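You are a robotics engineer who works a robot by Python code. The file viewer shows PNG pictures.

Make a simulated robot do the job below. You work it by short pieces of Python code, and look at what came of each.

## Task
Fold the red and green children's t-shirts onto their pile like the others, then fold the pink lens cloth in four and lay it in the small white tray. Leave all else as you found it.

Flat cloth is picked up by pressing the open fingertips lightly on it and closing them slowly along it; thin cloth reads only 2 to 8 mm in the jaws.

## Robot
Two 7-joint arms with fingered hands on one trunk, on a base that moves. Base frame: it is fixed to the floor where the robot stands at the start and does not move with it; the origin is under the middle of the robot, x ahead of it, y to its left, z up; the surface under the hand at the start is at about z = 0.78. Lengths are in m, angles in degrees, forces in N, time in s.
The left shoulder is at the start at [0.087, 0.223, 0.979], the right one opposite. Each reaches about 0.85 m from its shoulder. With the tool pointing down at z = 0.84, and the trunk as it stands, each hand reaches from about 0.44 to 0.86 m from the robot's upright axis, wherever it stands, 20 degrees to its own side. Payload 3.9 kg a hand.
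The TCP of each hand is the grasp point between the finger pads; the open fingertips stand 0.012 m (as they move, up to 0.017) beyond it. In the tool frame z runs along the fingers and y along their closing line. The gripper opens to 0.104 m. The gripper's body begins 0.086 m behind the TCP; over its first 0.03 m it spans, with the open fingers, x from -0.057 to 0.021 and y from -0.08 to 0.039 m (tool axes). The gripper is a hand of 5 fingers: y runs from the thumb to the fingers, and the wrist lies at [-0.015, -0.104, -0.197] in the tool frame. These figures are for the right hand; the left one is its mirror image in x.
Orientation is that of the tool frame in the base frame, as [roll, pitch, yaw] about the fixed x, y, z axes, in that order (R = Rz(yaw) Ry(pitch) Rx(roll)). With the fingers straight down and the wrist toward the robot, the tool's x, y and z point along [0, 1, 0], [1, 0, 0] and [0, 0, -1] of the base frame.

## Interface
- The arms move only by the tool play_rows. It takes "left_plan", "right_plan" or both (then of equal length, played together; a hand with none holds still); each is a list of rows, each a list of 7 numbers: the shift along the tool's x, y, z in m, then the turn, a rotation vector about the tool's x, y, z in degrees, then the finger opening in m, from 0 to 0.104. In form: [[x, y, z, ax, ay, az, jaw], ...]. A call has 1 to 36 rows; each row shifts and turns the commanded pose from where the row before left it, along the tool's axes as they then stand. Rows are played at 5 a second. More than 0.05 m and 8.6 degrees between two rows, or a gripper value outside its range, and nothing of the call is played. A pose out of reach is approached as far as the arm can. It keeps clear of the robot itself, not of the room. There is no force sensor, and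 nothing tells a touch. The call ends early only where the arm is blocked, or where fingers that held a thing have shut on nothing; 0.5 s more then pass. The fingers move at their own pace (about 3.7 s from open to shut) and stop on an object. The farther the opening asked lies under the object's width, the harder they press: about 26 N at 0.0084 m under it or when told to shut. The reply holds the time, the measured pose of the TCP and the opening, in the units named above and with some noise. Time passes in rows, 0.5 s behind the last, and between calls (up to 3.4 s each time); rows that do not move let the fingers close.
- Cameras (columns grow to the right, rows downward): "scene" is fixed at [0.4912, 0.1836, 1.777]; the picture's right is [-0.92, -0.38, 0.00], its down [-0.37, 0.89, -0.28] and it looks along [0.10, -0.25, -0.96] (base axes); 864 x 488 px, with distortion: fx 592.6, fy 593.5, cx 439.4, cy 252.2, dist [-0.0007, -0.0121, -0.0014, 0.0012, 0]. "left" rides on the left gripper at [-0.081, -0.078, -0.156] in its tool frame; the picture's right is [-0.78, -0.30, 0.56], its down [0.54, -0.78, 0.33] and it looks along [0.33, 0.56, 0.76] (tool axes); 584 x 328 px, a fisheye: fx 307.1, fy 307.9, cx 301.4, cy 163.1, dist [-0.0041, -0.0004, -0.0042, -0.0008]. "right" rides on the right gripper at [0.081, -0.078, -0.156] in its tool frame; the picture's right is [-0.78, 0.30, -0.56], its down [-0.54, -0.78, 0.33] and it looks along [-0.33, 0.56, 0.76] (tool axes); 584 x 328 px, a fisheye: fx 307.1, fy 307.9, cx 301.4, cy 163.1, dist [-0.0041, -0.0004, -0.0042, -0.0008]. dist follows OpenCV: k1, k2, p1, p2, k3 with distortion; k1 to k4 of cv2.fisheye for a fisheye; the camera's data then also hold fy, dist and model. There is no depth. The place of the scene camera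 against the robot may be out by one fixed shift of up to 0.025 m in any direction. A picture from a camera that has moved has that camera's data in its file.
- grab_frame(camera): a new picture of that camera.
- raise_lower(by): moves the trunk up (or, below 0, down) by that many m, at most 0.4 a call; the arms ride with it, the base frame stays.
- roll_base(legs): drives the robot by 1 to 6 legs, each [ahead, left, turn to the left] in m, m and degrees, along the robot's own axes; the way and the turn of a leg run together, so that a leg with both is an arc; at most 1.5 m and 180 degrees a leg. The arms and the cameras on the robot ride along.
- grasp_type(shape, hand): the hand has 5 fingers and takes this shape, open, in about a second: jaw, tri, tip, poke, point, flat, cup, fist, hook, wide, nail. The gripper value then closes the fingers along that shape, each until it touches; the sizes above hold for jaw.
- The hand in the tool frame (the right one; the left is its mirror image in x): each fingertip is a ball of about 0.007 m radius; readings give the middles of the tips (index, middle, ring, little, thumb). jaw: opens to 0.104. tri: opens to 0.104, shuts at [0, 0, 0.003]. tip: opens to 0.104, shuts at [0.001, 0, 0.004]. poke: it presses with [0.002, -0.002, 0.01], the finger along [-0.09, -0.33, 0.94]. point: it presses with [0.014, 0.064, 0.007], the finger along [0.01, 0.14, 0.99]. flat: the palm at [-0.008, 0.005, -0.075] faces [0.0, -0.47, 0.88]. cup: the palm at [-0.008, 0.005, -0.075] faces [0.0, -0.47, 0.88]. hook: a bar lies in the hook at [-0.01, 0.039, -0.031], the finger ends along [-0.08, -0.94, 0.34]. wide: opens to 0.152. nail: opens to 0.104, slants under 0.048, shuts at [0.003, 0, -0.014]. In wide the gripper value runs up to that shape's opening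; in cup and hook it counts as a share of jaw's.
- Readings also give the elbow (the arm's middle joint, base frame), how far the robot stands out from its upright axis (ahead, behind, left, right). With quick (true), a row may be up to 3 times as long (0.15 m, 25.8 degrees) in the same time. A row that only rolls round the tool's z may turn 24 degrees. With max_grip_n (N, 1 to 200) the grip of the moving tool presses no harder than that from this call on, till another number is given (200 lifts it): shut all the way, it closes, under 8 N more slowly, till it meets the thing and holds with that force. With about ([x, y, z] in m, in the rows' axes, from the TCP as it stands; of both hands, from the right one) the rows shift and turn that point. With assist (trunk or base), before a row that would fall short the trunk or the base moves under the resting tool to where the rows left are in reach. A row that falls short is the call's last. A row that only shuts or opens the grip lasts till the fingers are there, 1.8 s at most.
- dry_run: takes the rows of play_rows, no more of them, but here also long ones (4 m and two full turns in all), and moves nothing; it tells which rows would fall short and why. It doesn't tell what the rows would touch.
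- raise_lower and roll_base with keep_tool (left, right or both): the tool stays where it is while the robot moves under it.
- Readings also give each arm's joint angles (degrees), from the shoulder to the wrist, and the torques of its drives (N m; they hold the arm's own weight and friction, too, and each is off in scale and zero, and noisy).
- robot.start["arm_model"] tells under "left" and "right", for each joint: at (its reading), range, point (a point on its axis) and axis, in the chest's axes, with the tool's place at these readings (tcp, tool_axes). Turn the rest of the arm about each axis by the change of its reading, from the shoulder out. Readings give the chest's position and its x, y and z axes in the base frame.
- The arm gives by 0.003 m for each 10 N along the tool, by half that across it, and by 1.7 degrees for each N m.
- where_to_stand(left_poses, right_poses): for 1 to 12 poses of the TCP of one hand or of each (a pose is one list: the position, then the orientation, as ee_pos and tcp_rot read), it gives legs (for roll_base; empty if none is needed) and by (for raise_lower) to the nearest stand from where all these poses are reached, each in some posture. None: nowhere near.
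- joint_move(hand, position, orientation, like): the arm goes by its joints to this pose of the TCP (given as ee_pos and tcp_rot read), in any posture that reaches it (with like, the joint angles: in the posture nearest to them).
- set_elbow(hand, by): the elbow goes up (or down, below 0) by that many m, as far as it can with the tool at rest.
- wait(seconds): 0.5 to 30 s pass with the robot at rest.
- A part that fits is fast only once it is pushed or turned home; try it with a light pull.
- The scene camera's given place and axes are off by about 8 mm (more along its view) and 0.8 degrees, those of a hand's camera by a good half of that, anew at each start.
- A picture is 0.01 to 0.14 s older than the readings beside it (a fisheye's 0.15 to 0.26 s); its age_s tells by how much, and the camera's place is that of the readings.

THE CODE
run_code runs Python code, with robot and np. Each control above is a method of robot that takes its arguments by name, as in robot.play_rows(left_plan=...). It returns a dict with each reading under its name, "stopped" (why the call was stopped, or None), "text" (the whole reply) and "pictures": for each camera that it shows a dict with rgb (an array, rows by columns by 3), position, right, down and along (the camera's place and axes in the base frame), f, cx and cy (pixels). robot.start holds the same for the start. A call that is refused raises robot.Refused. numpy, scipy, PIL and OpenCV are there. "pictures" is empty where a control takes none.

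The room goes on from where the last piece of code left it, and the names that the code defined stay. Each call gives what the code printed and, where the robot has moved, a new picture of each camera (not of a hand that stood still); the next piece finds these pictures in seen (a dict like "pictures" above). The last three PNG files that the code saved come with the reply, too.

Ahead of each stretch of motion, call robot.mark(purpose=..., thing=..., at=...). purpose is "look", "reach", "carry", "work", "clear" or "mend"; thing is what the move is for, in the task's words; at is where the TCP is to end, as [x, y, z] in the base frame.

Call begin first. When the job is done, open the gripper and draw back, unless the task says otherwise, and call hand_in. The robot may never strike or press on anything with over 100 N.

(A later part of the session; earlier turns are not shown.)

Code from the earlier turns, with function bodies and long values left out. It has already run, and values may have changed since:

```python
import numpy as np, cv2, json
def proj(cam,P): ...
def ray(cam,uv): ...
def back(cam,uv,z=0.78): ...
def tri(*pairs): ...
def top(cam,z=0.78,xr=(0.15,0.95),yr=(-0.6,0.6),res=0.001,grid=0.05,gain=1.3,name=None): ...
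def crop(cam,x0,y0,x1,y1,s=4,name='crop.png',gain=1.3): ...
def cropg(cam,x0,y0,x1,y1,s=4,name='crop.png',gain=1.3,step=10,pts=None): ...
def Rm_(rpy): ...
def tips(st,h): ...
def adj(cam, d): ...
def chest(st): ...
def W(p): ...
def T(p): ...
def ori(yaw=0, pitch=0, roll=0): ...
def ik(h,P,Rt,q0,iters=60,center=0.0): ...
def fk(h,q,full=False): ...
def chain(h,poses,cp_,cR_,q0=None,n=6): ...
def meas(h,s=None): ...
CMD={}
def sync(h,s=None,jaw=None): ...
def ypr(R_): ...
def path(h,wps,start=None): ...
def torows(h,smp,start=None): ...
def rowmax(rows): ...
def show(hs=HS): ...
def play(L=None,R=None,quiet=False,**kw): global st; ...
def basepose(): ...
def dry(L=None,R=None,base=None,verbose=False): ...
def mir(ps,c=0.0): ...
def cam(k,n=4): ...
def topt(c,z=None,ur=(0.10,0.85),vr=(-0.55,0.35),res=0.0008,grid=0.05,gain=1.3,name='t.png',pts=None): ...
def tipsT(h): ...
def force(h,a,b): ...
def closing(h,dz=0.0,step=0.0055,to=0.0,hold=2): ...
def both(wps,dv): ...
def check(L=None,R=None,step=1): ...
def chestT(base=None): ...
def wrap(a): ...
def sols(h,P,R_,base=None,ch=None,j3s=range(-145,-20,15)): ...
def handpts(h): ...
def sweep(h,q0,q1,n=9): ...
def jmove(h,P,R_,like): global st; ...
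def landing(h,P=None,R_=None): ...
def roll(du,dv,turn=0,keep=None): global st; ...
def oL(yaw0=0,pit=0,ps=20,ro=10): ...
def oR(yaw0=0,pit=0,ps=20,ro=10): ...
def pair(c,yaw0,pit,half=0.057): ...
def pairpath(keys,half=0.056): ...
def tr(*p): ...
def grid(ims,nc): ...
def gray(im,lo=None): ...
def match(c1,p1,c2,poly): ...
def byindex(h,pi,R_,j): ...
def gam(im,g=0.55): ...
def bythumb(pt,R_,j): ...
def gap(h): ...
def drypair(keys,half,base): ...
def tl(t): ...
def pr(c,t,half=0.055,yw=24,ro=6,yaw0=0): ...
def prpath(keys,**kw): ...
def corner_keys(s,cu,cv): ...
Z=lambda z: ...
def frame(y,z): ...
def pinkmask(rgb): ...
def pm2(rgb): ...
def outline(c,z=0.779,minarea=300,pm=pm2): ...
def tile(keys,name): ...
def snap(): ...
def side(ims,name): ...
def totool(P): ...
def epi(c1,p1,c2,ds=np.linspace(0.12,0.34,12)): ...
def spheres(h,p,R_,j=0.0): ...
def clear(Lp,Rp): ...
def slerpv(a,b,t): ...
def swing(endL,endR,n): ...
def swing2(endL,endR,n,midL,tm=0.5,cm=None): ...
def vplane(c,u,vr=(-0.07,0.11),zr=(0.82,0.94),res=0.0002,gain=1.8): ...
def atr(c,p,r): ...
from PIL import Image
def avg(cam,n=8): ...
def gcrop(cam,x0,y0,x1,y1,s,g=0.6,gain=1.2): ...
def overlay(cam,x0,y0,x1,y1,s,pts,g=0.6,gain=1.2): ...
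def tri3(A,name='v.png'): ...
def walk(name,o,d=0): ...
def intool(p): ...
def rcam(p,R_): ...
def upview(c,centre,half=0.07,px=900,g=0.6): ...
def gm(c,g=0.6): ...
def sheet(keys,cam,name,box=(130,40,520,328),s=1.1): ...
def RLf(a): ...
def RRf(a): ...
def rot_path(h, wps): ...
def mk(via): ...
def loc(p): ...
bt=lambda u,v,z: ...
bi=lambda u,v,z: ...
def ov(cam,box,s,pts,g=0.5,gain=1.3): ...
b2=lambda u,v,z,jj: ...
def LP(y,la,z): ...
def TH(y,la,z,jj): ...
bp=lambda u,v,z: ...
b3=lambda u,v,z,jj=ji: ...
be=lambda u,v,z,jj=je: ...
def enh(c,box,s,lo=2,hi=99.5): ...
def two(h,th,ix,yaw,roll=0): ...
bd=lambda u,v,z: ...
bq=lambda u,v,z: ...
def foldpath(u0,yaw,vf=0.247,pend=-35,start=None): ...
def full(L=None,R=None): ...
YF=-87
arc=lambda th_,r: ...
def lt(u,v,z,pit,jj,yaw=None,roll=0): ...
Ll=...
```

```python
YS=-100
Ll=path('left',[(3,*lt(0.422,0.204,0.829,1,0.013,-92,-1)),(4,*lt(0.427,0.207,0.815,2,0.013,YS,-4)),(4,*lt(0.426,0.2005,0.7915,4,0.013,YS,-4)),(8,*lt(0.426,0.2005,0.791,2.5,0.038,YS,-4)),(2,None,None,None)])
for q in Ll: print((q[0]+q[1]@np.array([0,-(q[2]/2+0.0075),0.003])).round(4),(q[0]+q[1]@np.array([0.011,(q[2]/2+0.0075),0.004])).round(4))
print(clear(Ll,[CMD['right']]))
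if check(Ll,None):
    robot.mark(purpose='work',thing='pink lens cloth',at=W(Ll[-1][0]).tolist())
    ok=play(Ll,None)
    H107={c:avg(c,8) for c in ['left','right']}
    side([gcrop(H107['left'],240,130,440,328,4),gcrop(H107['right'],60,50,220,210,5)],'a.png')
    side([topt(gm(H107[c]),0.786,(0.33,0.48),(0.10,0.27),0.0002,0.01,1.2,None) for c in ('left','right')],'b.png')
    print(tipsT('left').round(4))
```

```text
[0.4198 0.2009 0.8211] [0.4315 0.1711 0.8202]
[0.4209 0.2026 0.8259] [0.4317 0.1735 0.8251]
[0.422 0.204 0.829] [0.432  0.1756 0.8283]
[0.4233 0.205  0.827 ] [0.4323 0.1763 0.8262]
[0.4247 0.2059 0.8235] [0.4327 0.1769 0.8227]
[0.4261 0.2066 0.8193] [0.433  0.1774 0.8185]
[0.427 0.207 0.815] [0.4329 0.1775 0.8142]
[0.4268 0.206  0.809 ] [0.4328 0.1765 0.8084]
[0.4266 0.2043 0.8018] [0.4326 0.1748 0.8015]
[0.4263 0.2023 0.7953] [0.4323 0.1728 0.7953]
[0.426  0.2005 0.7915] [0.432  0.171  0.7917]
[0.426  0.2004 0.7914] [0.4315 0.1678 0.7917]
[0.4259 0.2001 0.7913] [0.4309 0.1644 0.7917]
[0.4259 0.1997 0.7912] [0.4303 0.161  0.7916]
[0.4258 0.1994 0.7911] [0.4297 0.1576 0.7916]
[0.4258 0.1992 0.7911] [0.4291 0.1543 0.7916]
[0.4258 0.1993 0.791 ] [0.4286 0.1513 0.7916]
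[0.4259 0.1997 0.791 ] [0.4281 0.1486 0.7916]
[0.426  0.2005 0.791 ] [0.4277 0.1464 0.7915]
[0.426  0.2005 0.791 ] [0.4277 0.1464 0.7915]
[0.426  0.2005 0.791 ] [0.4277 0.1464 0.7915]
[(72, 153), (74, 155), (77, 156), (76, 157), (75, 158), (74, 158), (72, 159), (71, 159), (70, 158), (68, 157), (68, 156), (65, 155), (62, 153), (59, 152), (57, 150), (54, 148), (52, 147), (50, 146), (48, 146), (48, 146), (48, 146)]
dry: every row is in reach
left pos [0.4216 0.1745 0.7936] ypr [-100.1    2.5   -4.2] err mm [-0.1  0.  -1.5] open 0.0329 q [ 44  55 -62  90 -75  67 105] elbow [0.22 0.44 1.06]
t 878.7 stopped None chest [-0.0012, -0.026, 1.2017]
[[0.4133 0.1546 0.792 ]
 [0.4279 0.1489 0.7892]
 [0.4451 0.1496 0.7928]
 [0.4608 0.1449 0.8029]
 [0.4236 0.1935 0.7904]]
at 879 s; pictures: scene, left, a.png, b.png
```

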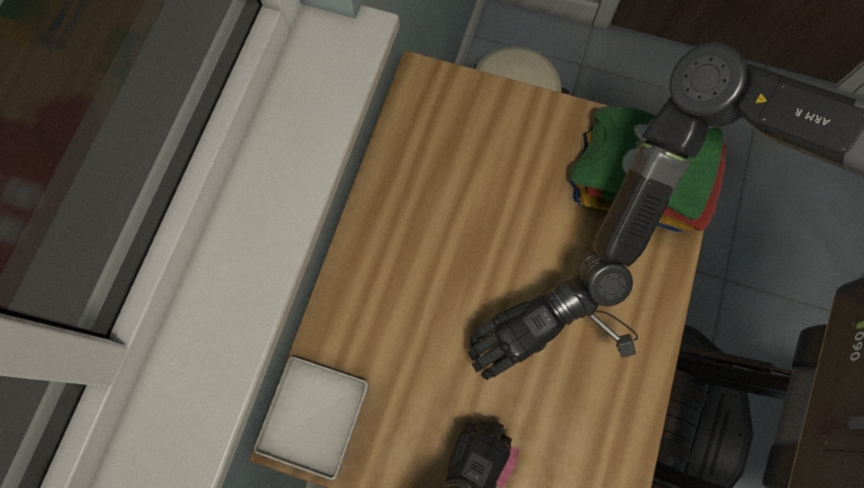

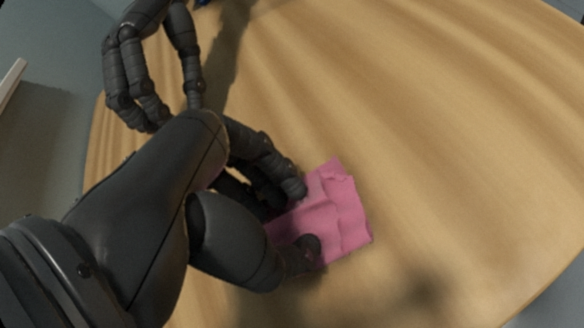

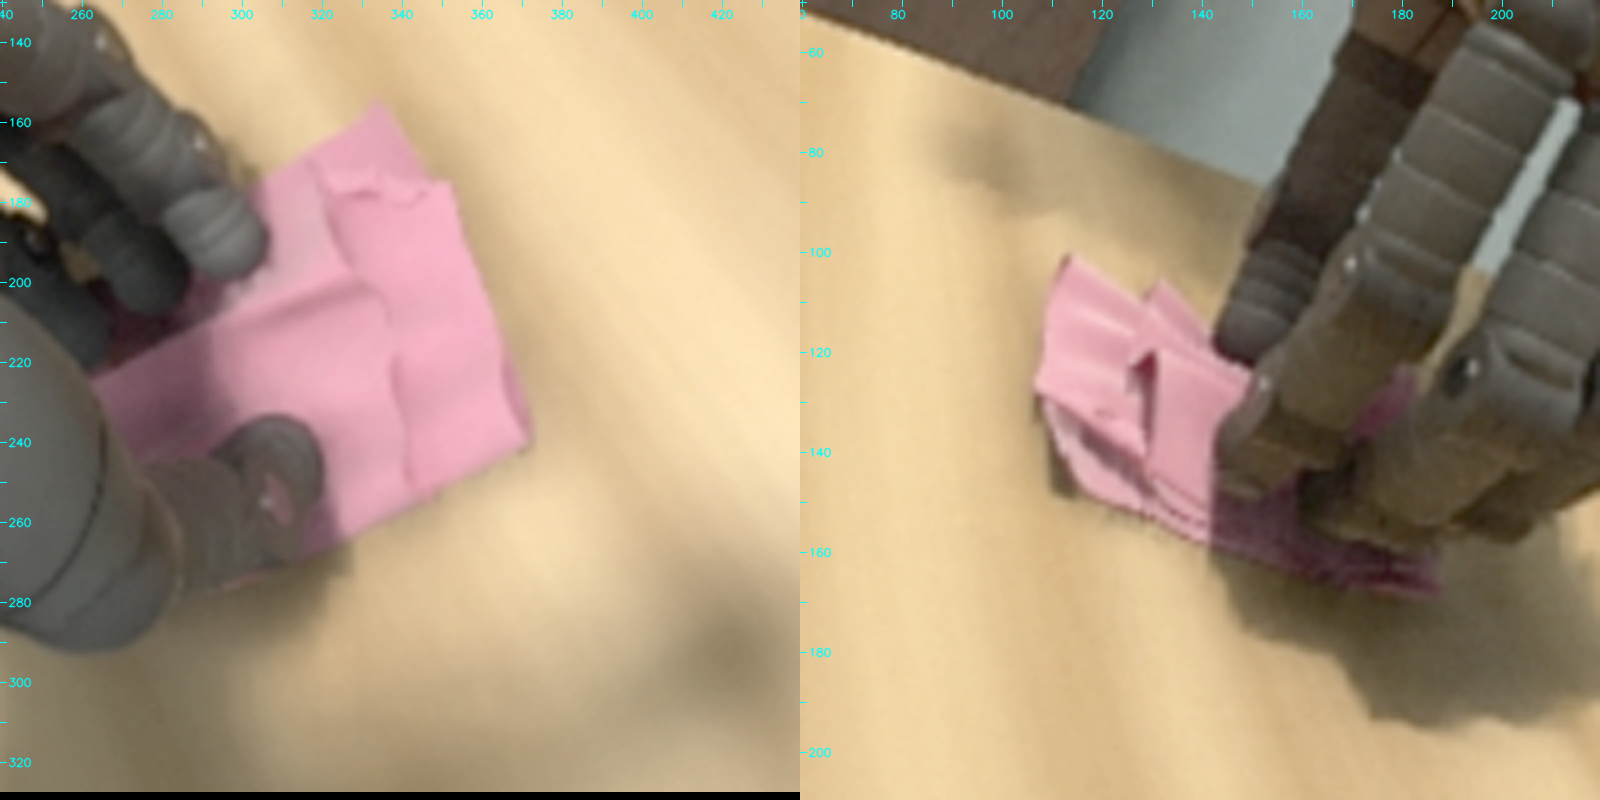

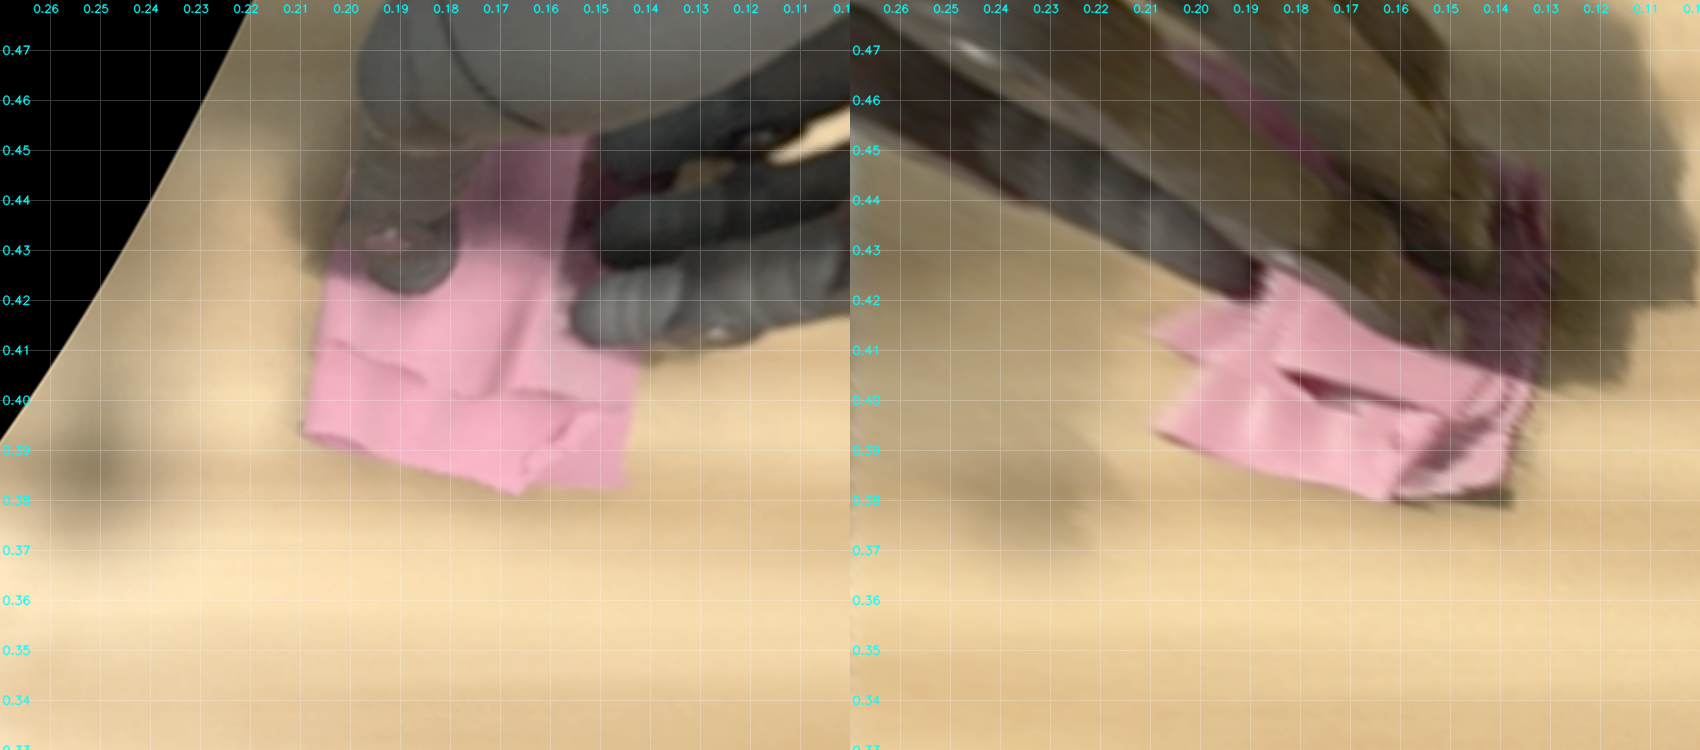

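```python
def lf(u,v,z,pit,jj,yaw,roll=0):
    R_=ori(yaw,pit,roll); return np.array([u,v,z])-R_@np.array([0,jj/2+0.0075,0.004]),R_,jj
e=lt(0.409,0.291,0.7908,2.5,0.038,-87,-4); fe=e[0]+e[1]@np.array([0,0.019+0.0075,0.004]); print(fe)
Ll=path('left',[(16,*e),(3,*lf(fe[0],fe[1]+0.003,fe[2]-0.0003,-7,0.038,-87,-4)),(4,*lf(fe[0]-0.001,fe[1]+0.017,fe[2]-0.0005,-10,0.038,-87,-4))])
for q in Ll[13:]: print((q[0]+q[1]@np.array([0,-(q[2]/2+0.0075),0.003])).round(4),(q[0]+q[1]@np.array([0.011,(q[2]/2+0.0075),0.004])).round(4))
Rr=path('right',[(23,[0.455,0.10,0.83],ori(62,38,0),None)])
print(min(c[0] for c in clear(Ll,Rr)))
if check(Ll,None):
    robot.mark(purpose='carry',thing='pink lens cloth',at=W(Ll[-1][0]).tolist())
    ok=play(Ll,None)
    H108={c:avg(c,8) for c in ['left','right']}
    side([gcrop(H108['left'],240,130,440,328,4),gcrop(H108['right'],60,20,220,180,5)],'a.png')
    side([topt(gm(H108[c]),0.786,(0.33,0.48),(0.19,0.36),0.0002,0.01,1.2,None) for c in ('left','right')],'b.png')
    print(tipsT('left').round(4))
```

```text
[0.4118649  0.23808424 0.79210958]
[0.4105 0.2838 0.7908] [0.4228 0.2311 0.7914]
[0.4097 0.2879 0.7908] [0.4227 0.2354 0.7913]
[0.409  0.291  0.7908] [0.4228 0.2387 0.7913]
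[0.4092 0.292  0.7933] [0.4228 0.2396 0.7909]
[0.4094 0.2927 0.7965] [0.4228 0.2405 0.7912]
[0.4096 0.2935 0.7992] [0.4228 0.2417 0.791 ]
[0.4095 0.2965 0.8   ] [0.4226 0.2447 0.7911]
[0.4092 0.3007 0.8007] [0.4223 0.2491 0.7911]
[0.409  0.3047 0.8013] [0.422  0.2532 0.791 ]
[0.4089 0.3071 0.8018] [0.4218 0.2557 0.7908]
50
dry: every row is in reach
left pos [0.4099 0.2798 0.798 ] ypr [-87.2  -9.8  -4. ] err mm [-0.2 -0.6 -2.1] open 0.0379 q [ 42  68 -61  95 -82  64 114] elbow [0.18 0.48 1.1 ]
t 884.1 stopped None chest [-0.0014, -0.0258, 1.2017]
[[0.4045 0.2552 0.7898]
 [0.422  0.255  0.7889]
 [0.4389 0.2549 0.7915]
 [0.4549 0.2508 0.8015]
 [0.4083 0.3072 0.7995]]
at 884 s; pictures: scene, left, a.png, b.png
```

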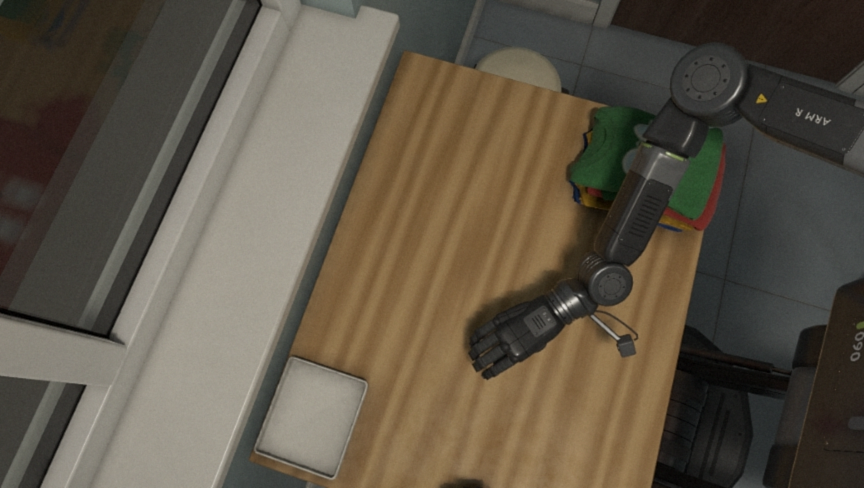

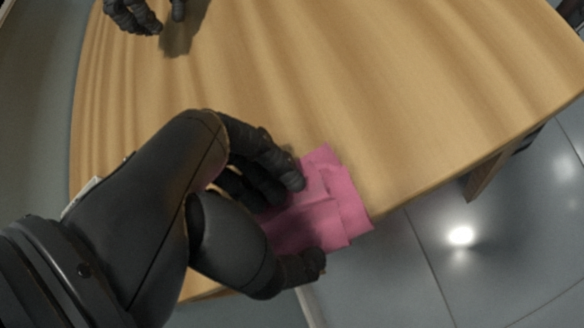

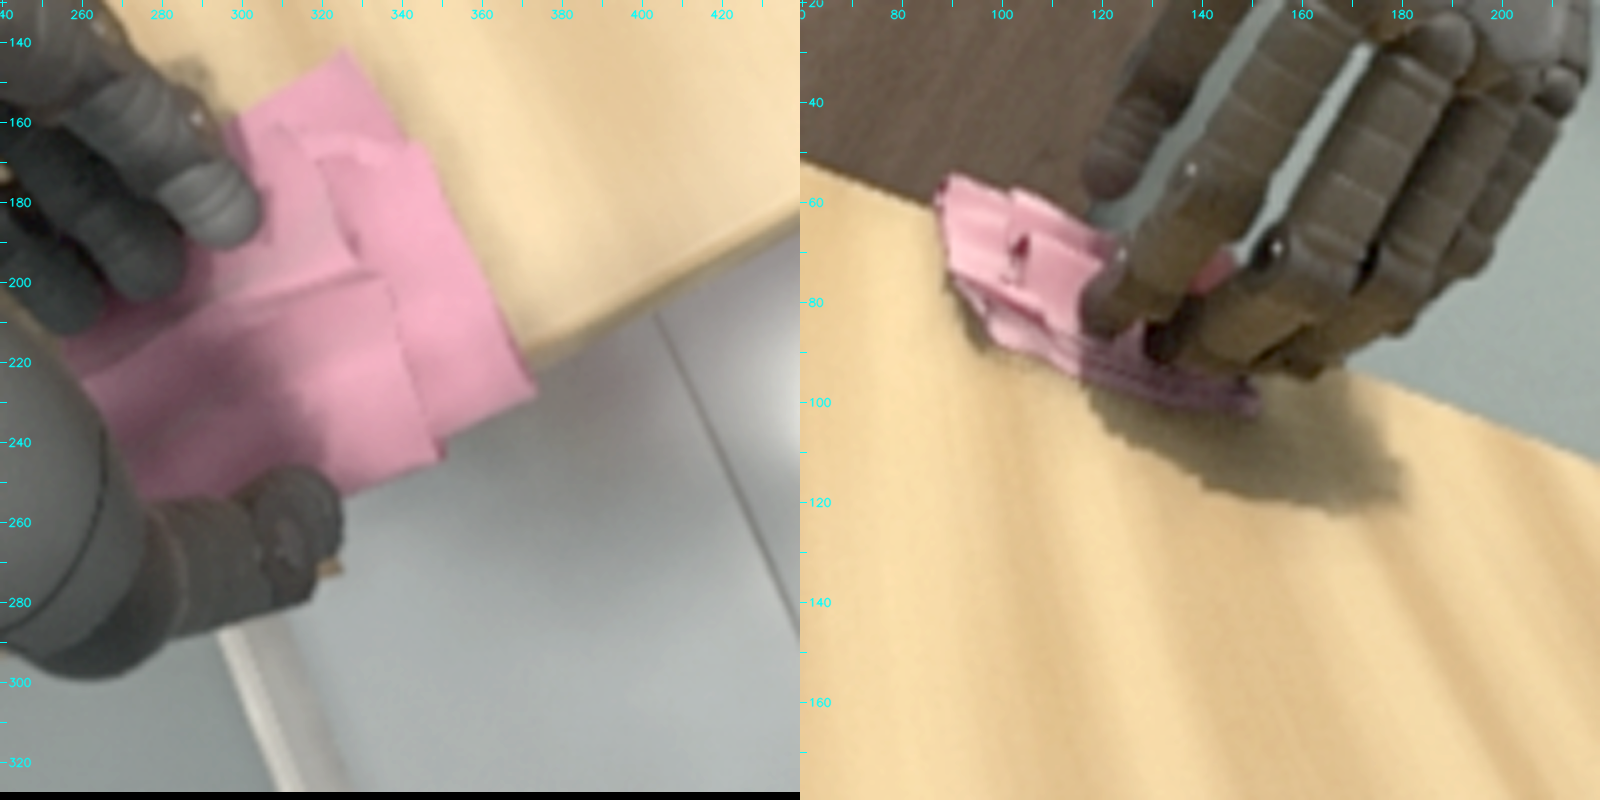

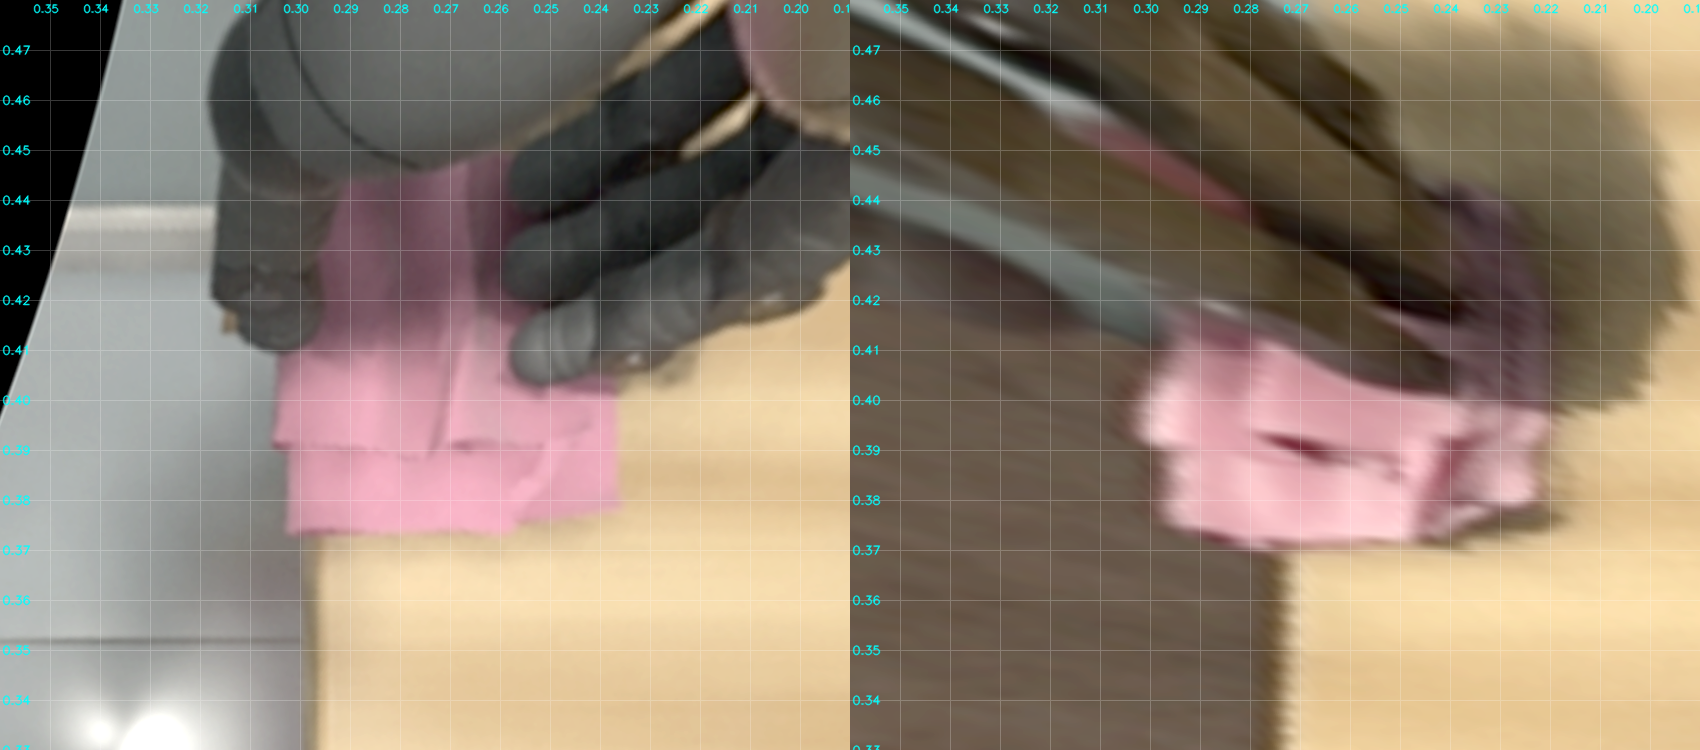

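```python
Ll=path('left',[(2,*lf(fe[0]-0.001,fe[1]+0.0165,fe[2]-0.0032,-10,0.038,-87,-4)),(5,*lf(fe[0]-0.001,fe[1]+0.0295,fe[2]-0.0032,-10,0.038,-87,-4))])
ok=play(Ll,None)
H109={c:avg(c,8) for c in ['left','right']}
side([topt(gm(H109[c]),0.786,(0.33,0.48),(0.19,0.36),0.0002,0.01,1.2,None) for c in ('left','right')],'b.png')
print(tipsT('left').round(4))
```

```text
left pos [0.4103 0.2914 0.7974] ypr [-87.3  -9.4  -3.8] err mm [ 0.1 -1.6 -0. ] open 0.0374 q [ 41  69 -61  94 -80  64 111] elbow [0.17 0.48 1.1 ]
t 885.9 stopped None chest [-0.0019, -0.0263, 1.2017]
[[0.4048 0.2666 0.7893]
 [0.4223 0.2665 0.7885]
 [0.4392 0.2663 0.7912]
 [0.4551 0.2623 0.8012]
 [0.4086 0.3188 0.7987]]
at 886 s; pictures: scene, left, b.png
```

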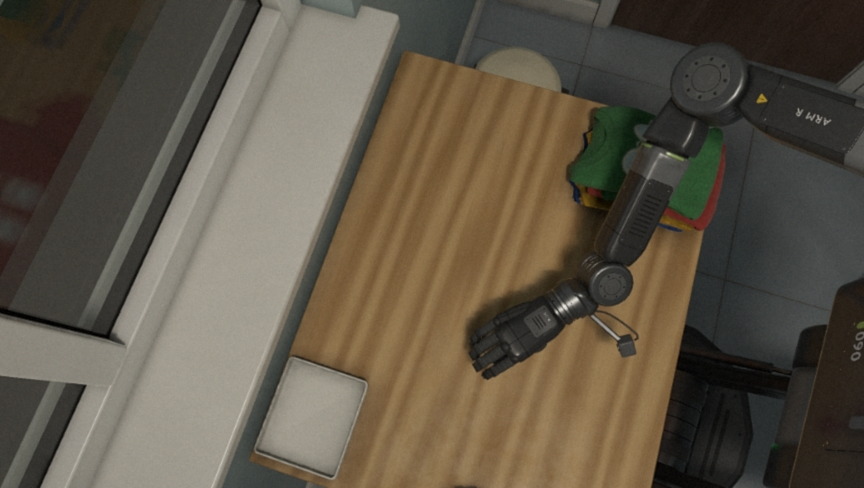

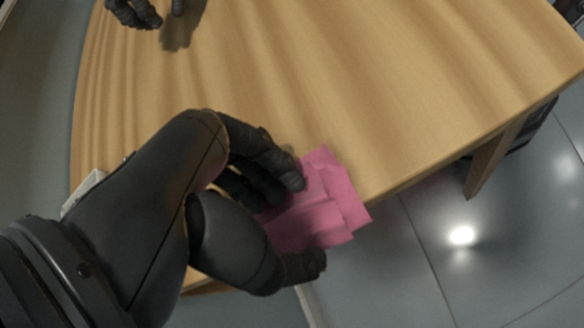

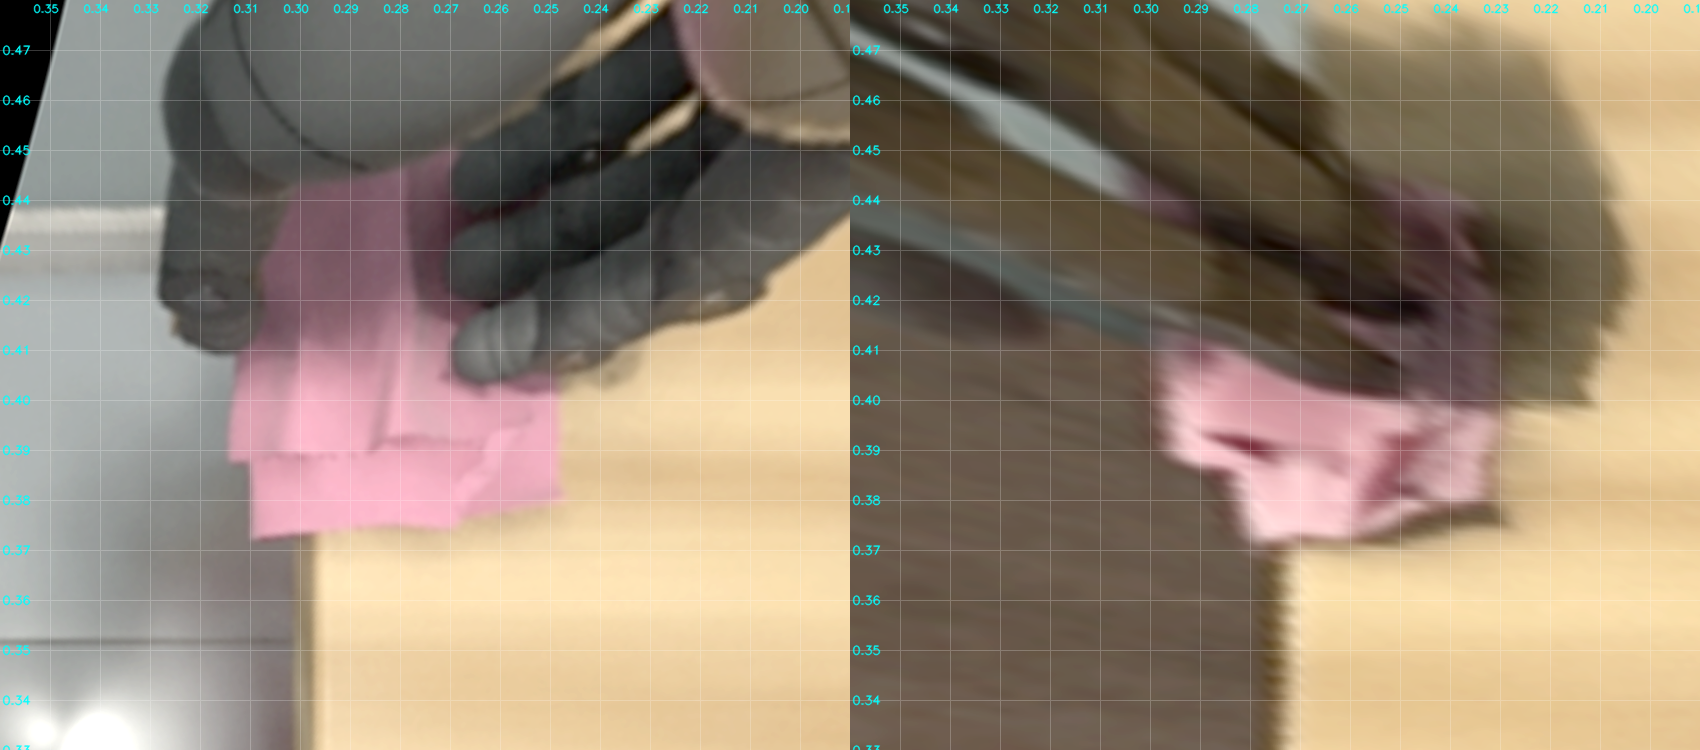

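```python
fu=0.4125
Ll=path('left',[(2,*lf(0.411,0.267,0.7912,-8,0.044,-87,-4)),(4,*lf(0.411,0.2685,0.7918,8,0.058,-87,-2)),(5,*lf(0.411,0.271,0.7925,33,0.056,-87,0))])
for q in Ll: print((q[0]+q[1]@np.array([0,-(q[2]/2+0.0075),0.003])).round(4),(q[0]+q[1]@np.array([0.011,(q[2]/2+0.0075),0.004])).round(4))
if check(Ll,None):
    robot.mark(purpose='reach',thing='pink lens cloth',at=W([0.414,0.298,0.80]).tolist())
    ok=play(Ll,None)
    H110={c:avg(c,8) for c in ['left','right']}
    side([gcrop(H110['left'],240,130,440,328,4),gcrop(H110['right'],60,20,220,180,5)],'a.png')
    Image.fromarray(upview(H110['left'],[0.41,0.30,0.78],0.06,900)).save('b.png')
    print(tipsT('left').round(4))
```

```text
[0.4087 0.3221 0.7998] [0.4219 0.2676 0.7893]
[0.4086 0.3252 0.8004] [0.422  0.2676 0.7904]
[0.4082 0.3294 0.7972] [0.422  0.2677 0.7912]
[0.4077 0.3339 0.7928] [0.422  0.2686 0.7912]
[0.4072 0.338  0.7878] [0.4219 0.2693 0.7912]
[0.4069 0.3408 0.7826] [0.422  0.2691 0.7914]
[0.407  0.3395 0.7766] [0.422  0.2692 0.7917]
[0.4072 0.3377 0.7703] [0.4221 0.2694 0.7914]
[0.4074 0.3355 0.7641] [0.4221 0.2697 0.7911]
[0.4076 0.3333 0.7587] [0.4221 0.2704 0.7913]
[0.4079 0.331  0.7547] [0.422  0.2716 0.7925]
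dry: every row is in reach
left pos [0.4089 0.3016 0.7747] ypr [-86.9  33.3  -0. ] err mm [-0.4 -1.3 -1.8] open 0.0563 q [ 24  60 -47  59 -33  80  60] elbow [0.16 0.46 1.05]
t 888.6 stopped None chest [-0.0015, -0.0253, 1.2017]
view dir [ 0.47 -0.77 -0.43] right [-0.85 -0.52  0.  ]
[[0.405  0.2698 0.7908]
 [0.4215 0.2698 0.7913]
 [0.4395 0.2736 0.7937]
 [0.4531 0.2782 0.8055]
 [0.4071 0.33   0.7522]]
at 889 s; pictures: scene, left, a.png, b.png
```

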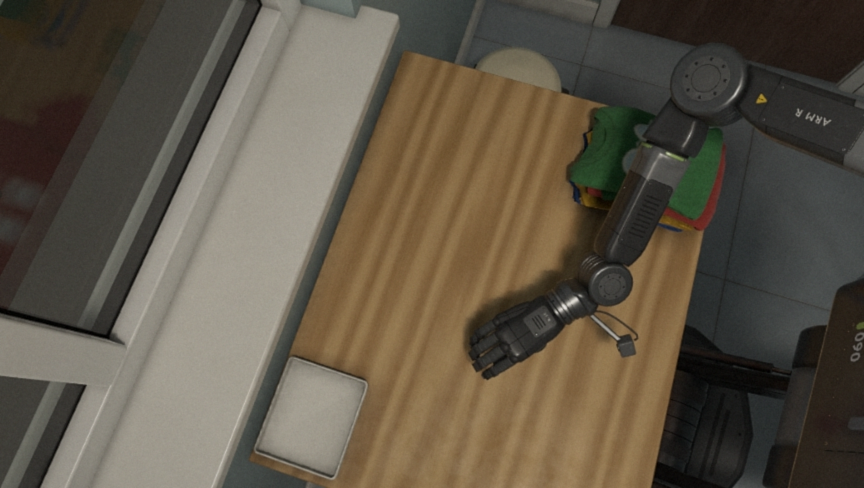

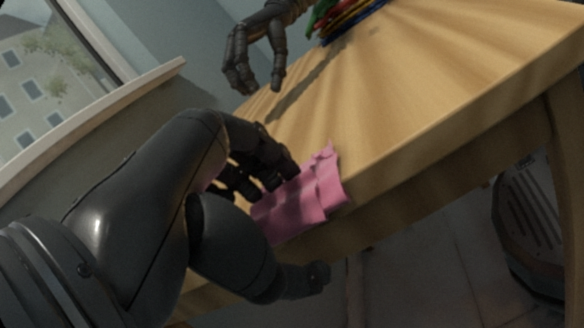

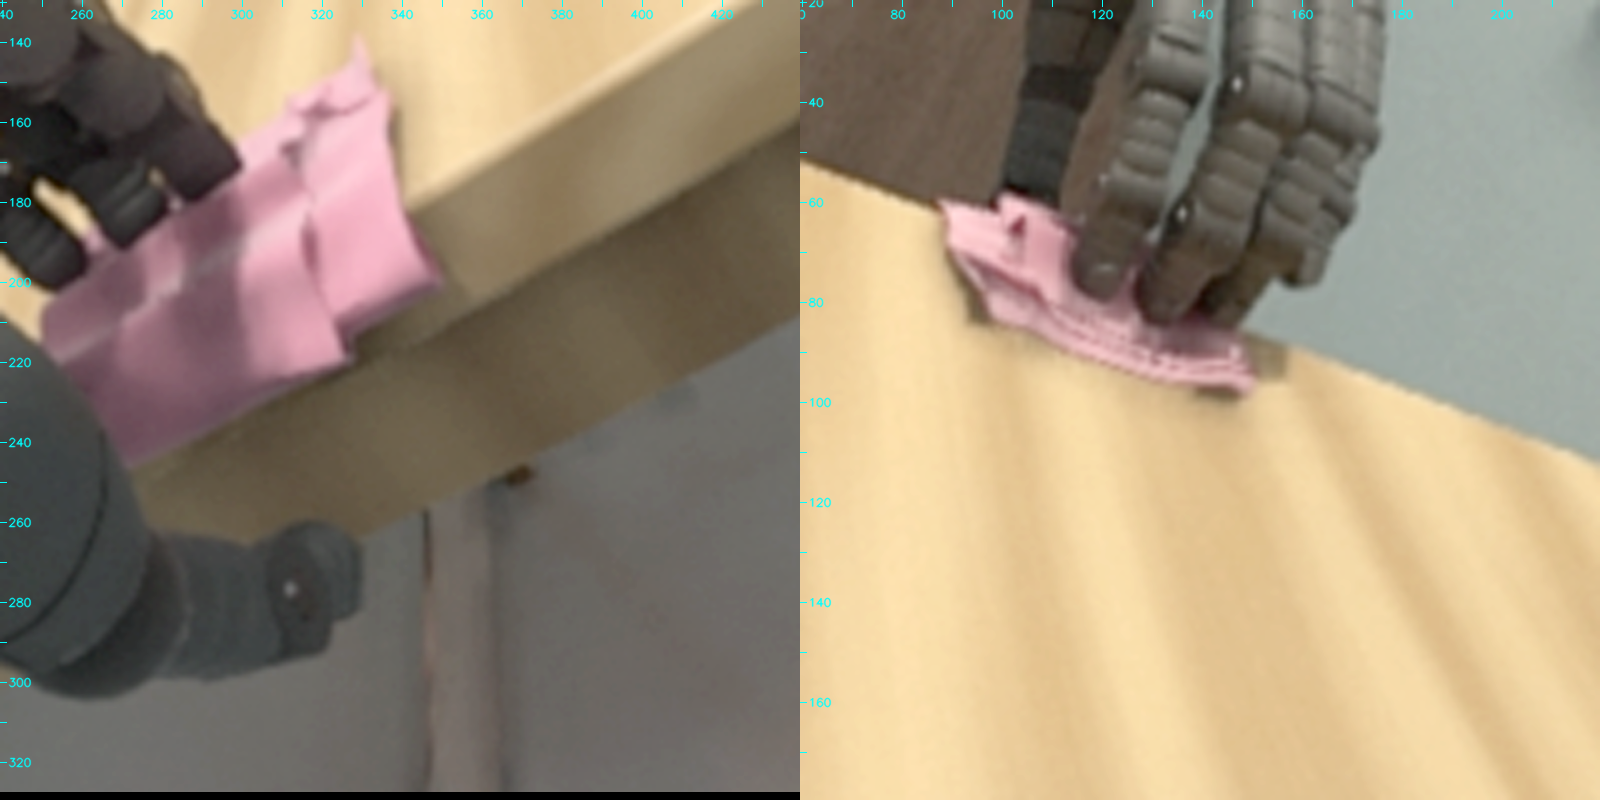

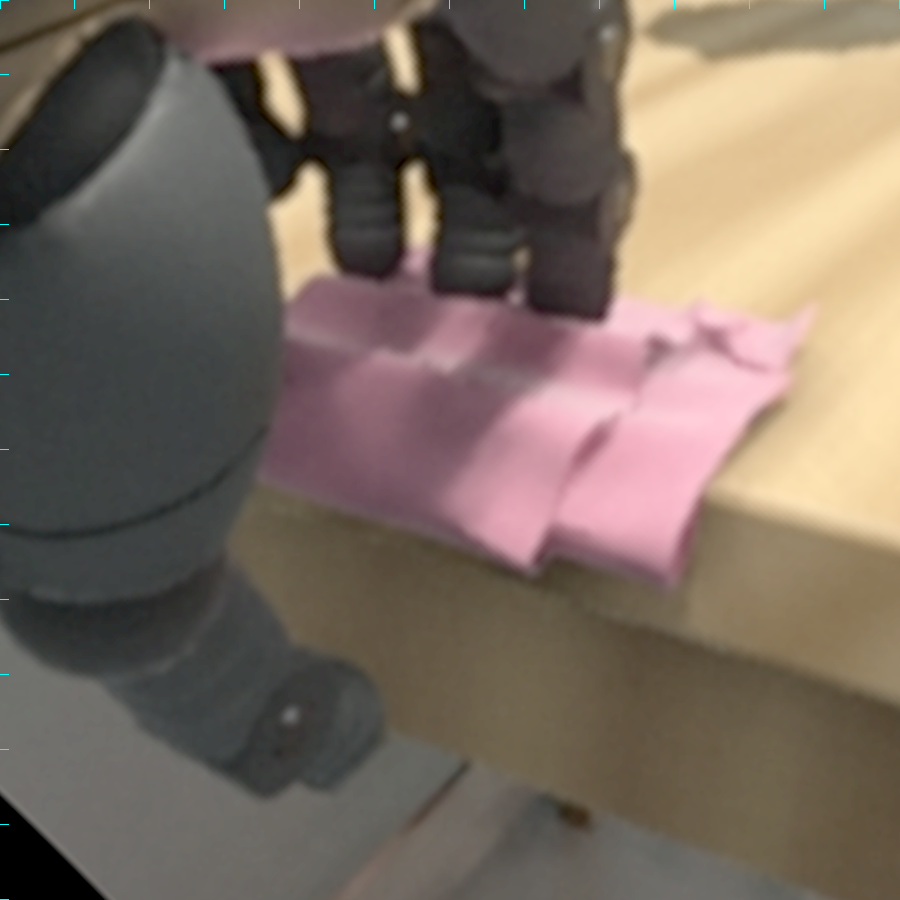

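```python
side([gcrop(H109['left'],300,190,390,260,8),gcrop(H110['left'],280,170,370,240,8)],'a.png')
tr((H109['left'],(354,238)),(H110['left'],(327,219)))
tr((H109['left'],(373,221)),(H110['left'],(349,200)))
```

```text
[0.3905 0.3128 0.774 ] [[0.3, -0.3], [-0.4, 0.2]]
[0.3742 0.3084 0.7751] [[0.1, -0.1], [-0.2, 0.1]]
at 889 s; pictures: a.png
```

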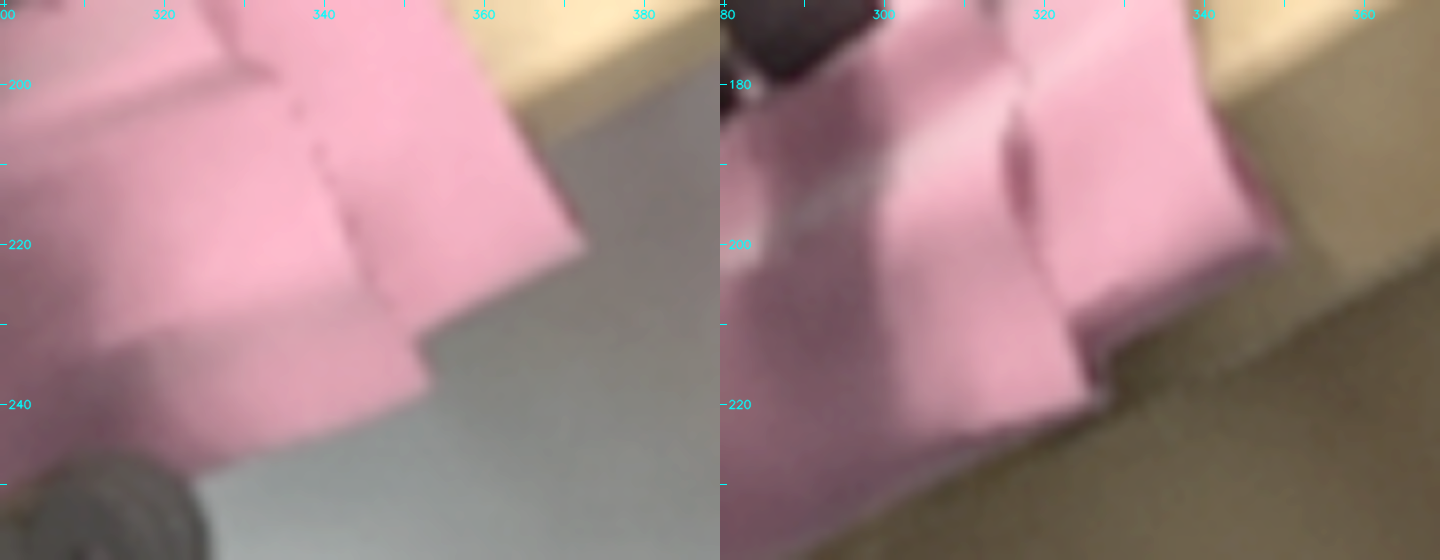

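```python
ug=0.414
Ll=path('left',[(5,*lt(ug,0.3075,0.7585,49,0.038,-87)),(4,*lt(ug,0.3048,0.777,53,0.026,-87)),(4,*lt(ug,0.3012,0.789,53,0.012,-87)),(2,*lt(ug,0.2985,0.7925,53,0.004,-87)),(4,None,None,0.0)])
for q in Ll: print((q[0]+q[1]@np.array([0,-(q[2]/2+0.0075),0.003])).round(4),(q[0]+q[1]@np.array([0.011,(q[2]/2+0.0075),0.004])).round(4))
if check(Ll,None):
    ok=play(Ll,None,max_grip_n=12)
    H111={c:avg(c,8) for c in ['left','right']}
    side([gcrop(H111['left'],240,130,440,328,4),gcrop(H111['right'],60,20,220,180,5)],'a.png')
    print(tipsT('left').round(4))
```

```text
[0.4087 0.3269 0.7546] [0.4226 0.2726 0.7936]
[0.4101 0.3218 0.755 ] [0.4237 0.2725 0.7947]
[0.4117 0.3163 0.7558] [0.4251 0.272  0.7958]
[0.4131 0.3113 0.757 ] [0.4262 0.2718 0.7968]
[0.414  0.3075 0.7585] [0.4268 0.2726 0.7978]
[0.414  0.3066 0.7623] [0.4267 0.2743 0.8   ]
[0.414  0.306  0.7674] [0.4266 0.2763 0.8033]
[0.414  0.3055 0.7726] [0.4265 0.2782 0.8066]
[0.414  0.3048 0.777 ] [0.4263 0.2799 0.8091]
[0.414  0.304  0.7804] [0.4262 0.2812 0.8098]
[0.414  0.3031 0.7837] [0.4261 0.2824 0.8102]
[0.414  0.3022 0.7866] [0.426  0.2836 0.8104]
[0.414  0.3012 0.789 ] [0.4259 0.2848 0.81  ]
[0.414  0.2998 0.7908] [0.4257 0.2858 0.8086]
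[0.414  0.2985 0.7925] [0.4256 0.2869 0.8071]
[0.414  0.2982 0.7929] [0.4256 0.2872 0.8067]
[0.414  0.2979 0.7933] [0.4256 0.2875 0.8063]
[0.414  0.2976 0.7937] [0.4256 0.2878 0.8059]
[0.4141 0.2973 0.7941] [0.4256 0.2881 0.8055]
dry: every row is in reach
left pos [0.4142 0.2967 0.799 ] ypr [-87.   52.7  -0.1] err mm [ 0.1  1.5 -2.9] open 0.0073 q [ 27  50 -44  39 -24 102  56] elbow [0.18 0.42 1.01]
t 893.3 stopped None chest [-0.0014, -0.0244, 1.2017]
[[0.4082 0.2895 0.8039]
 [0.4249 0.2884 0.8043]
 [0.4435 0.294  0.8031]
 [0.4556 0.3027 0.8139]
 [0.4142 0.3014 0.7872]]
at 893 s; pictures: scene, left, a.png
```

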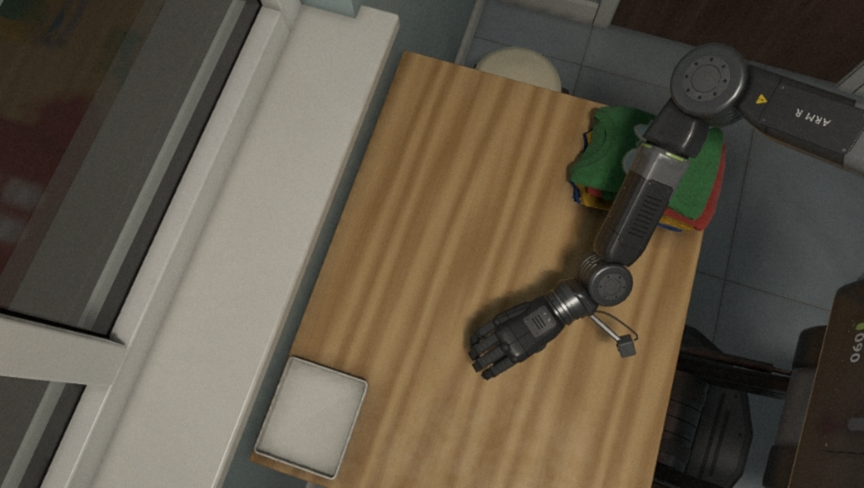

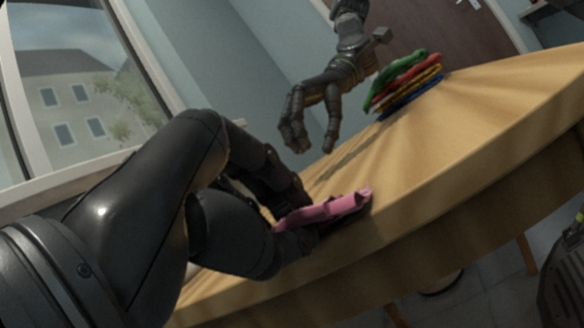

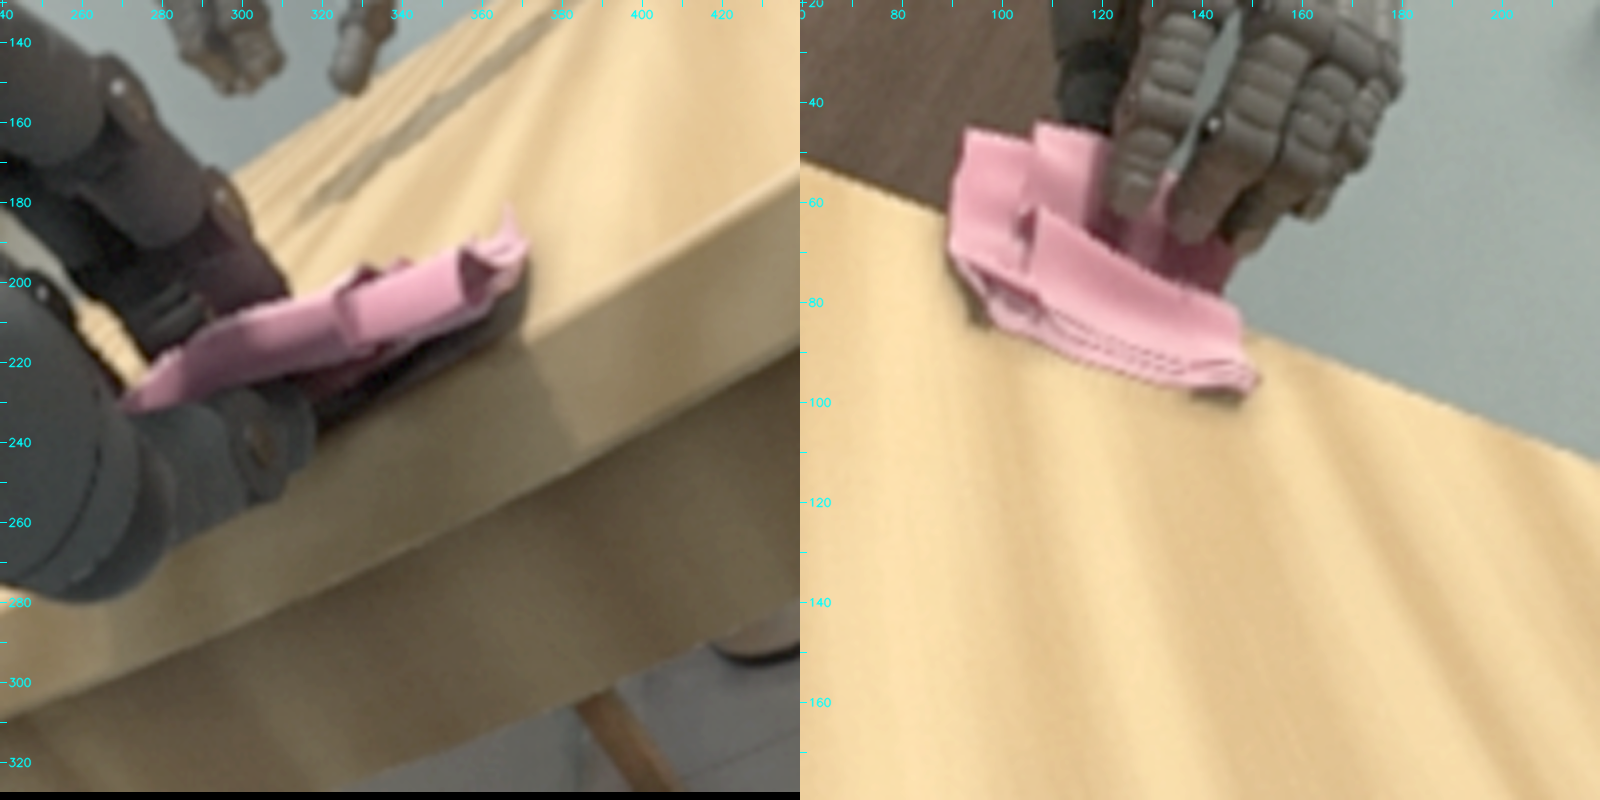

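```python
C1=path('left',[(5,[0.418,0.283,0.838],ori(-85,50,0),0.0),(8,[0.49,0.235,0.872],ori(-55,44,0),0.0),(9,[0.62,0.21,0.878],ori(-18,42,0),0.0),(7,[0.715,0.209,0.865],ori(0,42,0),0.0)])
C2=path('left',[(4,[0.735,0.209,0.835],ori(0,42,0),0.0),(8,[0.705,0.209,0.803],ori(0,32,0),0.0)],start=C1[-1])
C3=path('left',[(6,[0.705,0.209,0.795],ori(0,3,0),0.03)],start=C2[-1])
print(rowmax(torows('left',C1))); full(C1); full(C1+C2+C3)
print(min(c[0] for c in clear(C1,[CMD['right']])))
```

```text
(np.float64(0.0168), np.float64(4.1))
['every row is in reach']
['every row is in reach']
87
at 893 s; pictures: scene
```

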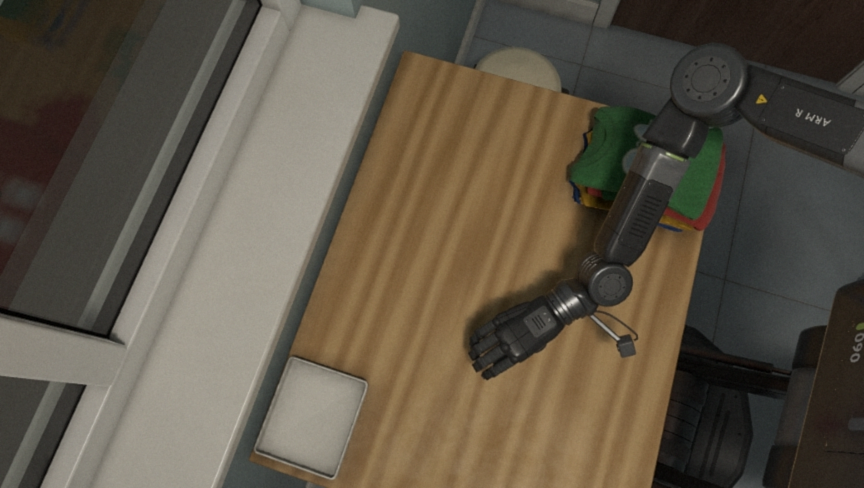

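```python
robot.mark(purpose='carry',thing='pink lens cloth',at=W([0.705,0.209,0.80]).tolist())
ok=play(C1,None)
H112={c:avg(c,8) for c in ['left','right','scene']}
side([gcrop(H112['left'],200,90,480,328,4),gcrop(H112['right'],200,50,330,200,6)],'a.png')
side([topt(gm(H112['left']),0.797,(0.62,0.82),(0.10,0.31),0.0003,0.01,1.2,None),topt(gm(H112['scene']),0.797,(0.62,0.82),(0.10,0.31),0.0003,0.01,1.2,None)],'b.png')
```

```text
left pos [0.7152 0.2072 0.862 ] ypr [-0.1 41.6 -0.5] err mm [ 0.2 -1.8 -3. ] open 0.0035 q [ 28  26 -25  76 -21 -24  56] elbow [0.22 0.32 0.94]
t 899.7 stopped None chest [-0.0006, -0.0267, 1.2014]
at 900 s; pictures: scene, left, a.png, b.png
```

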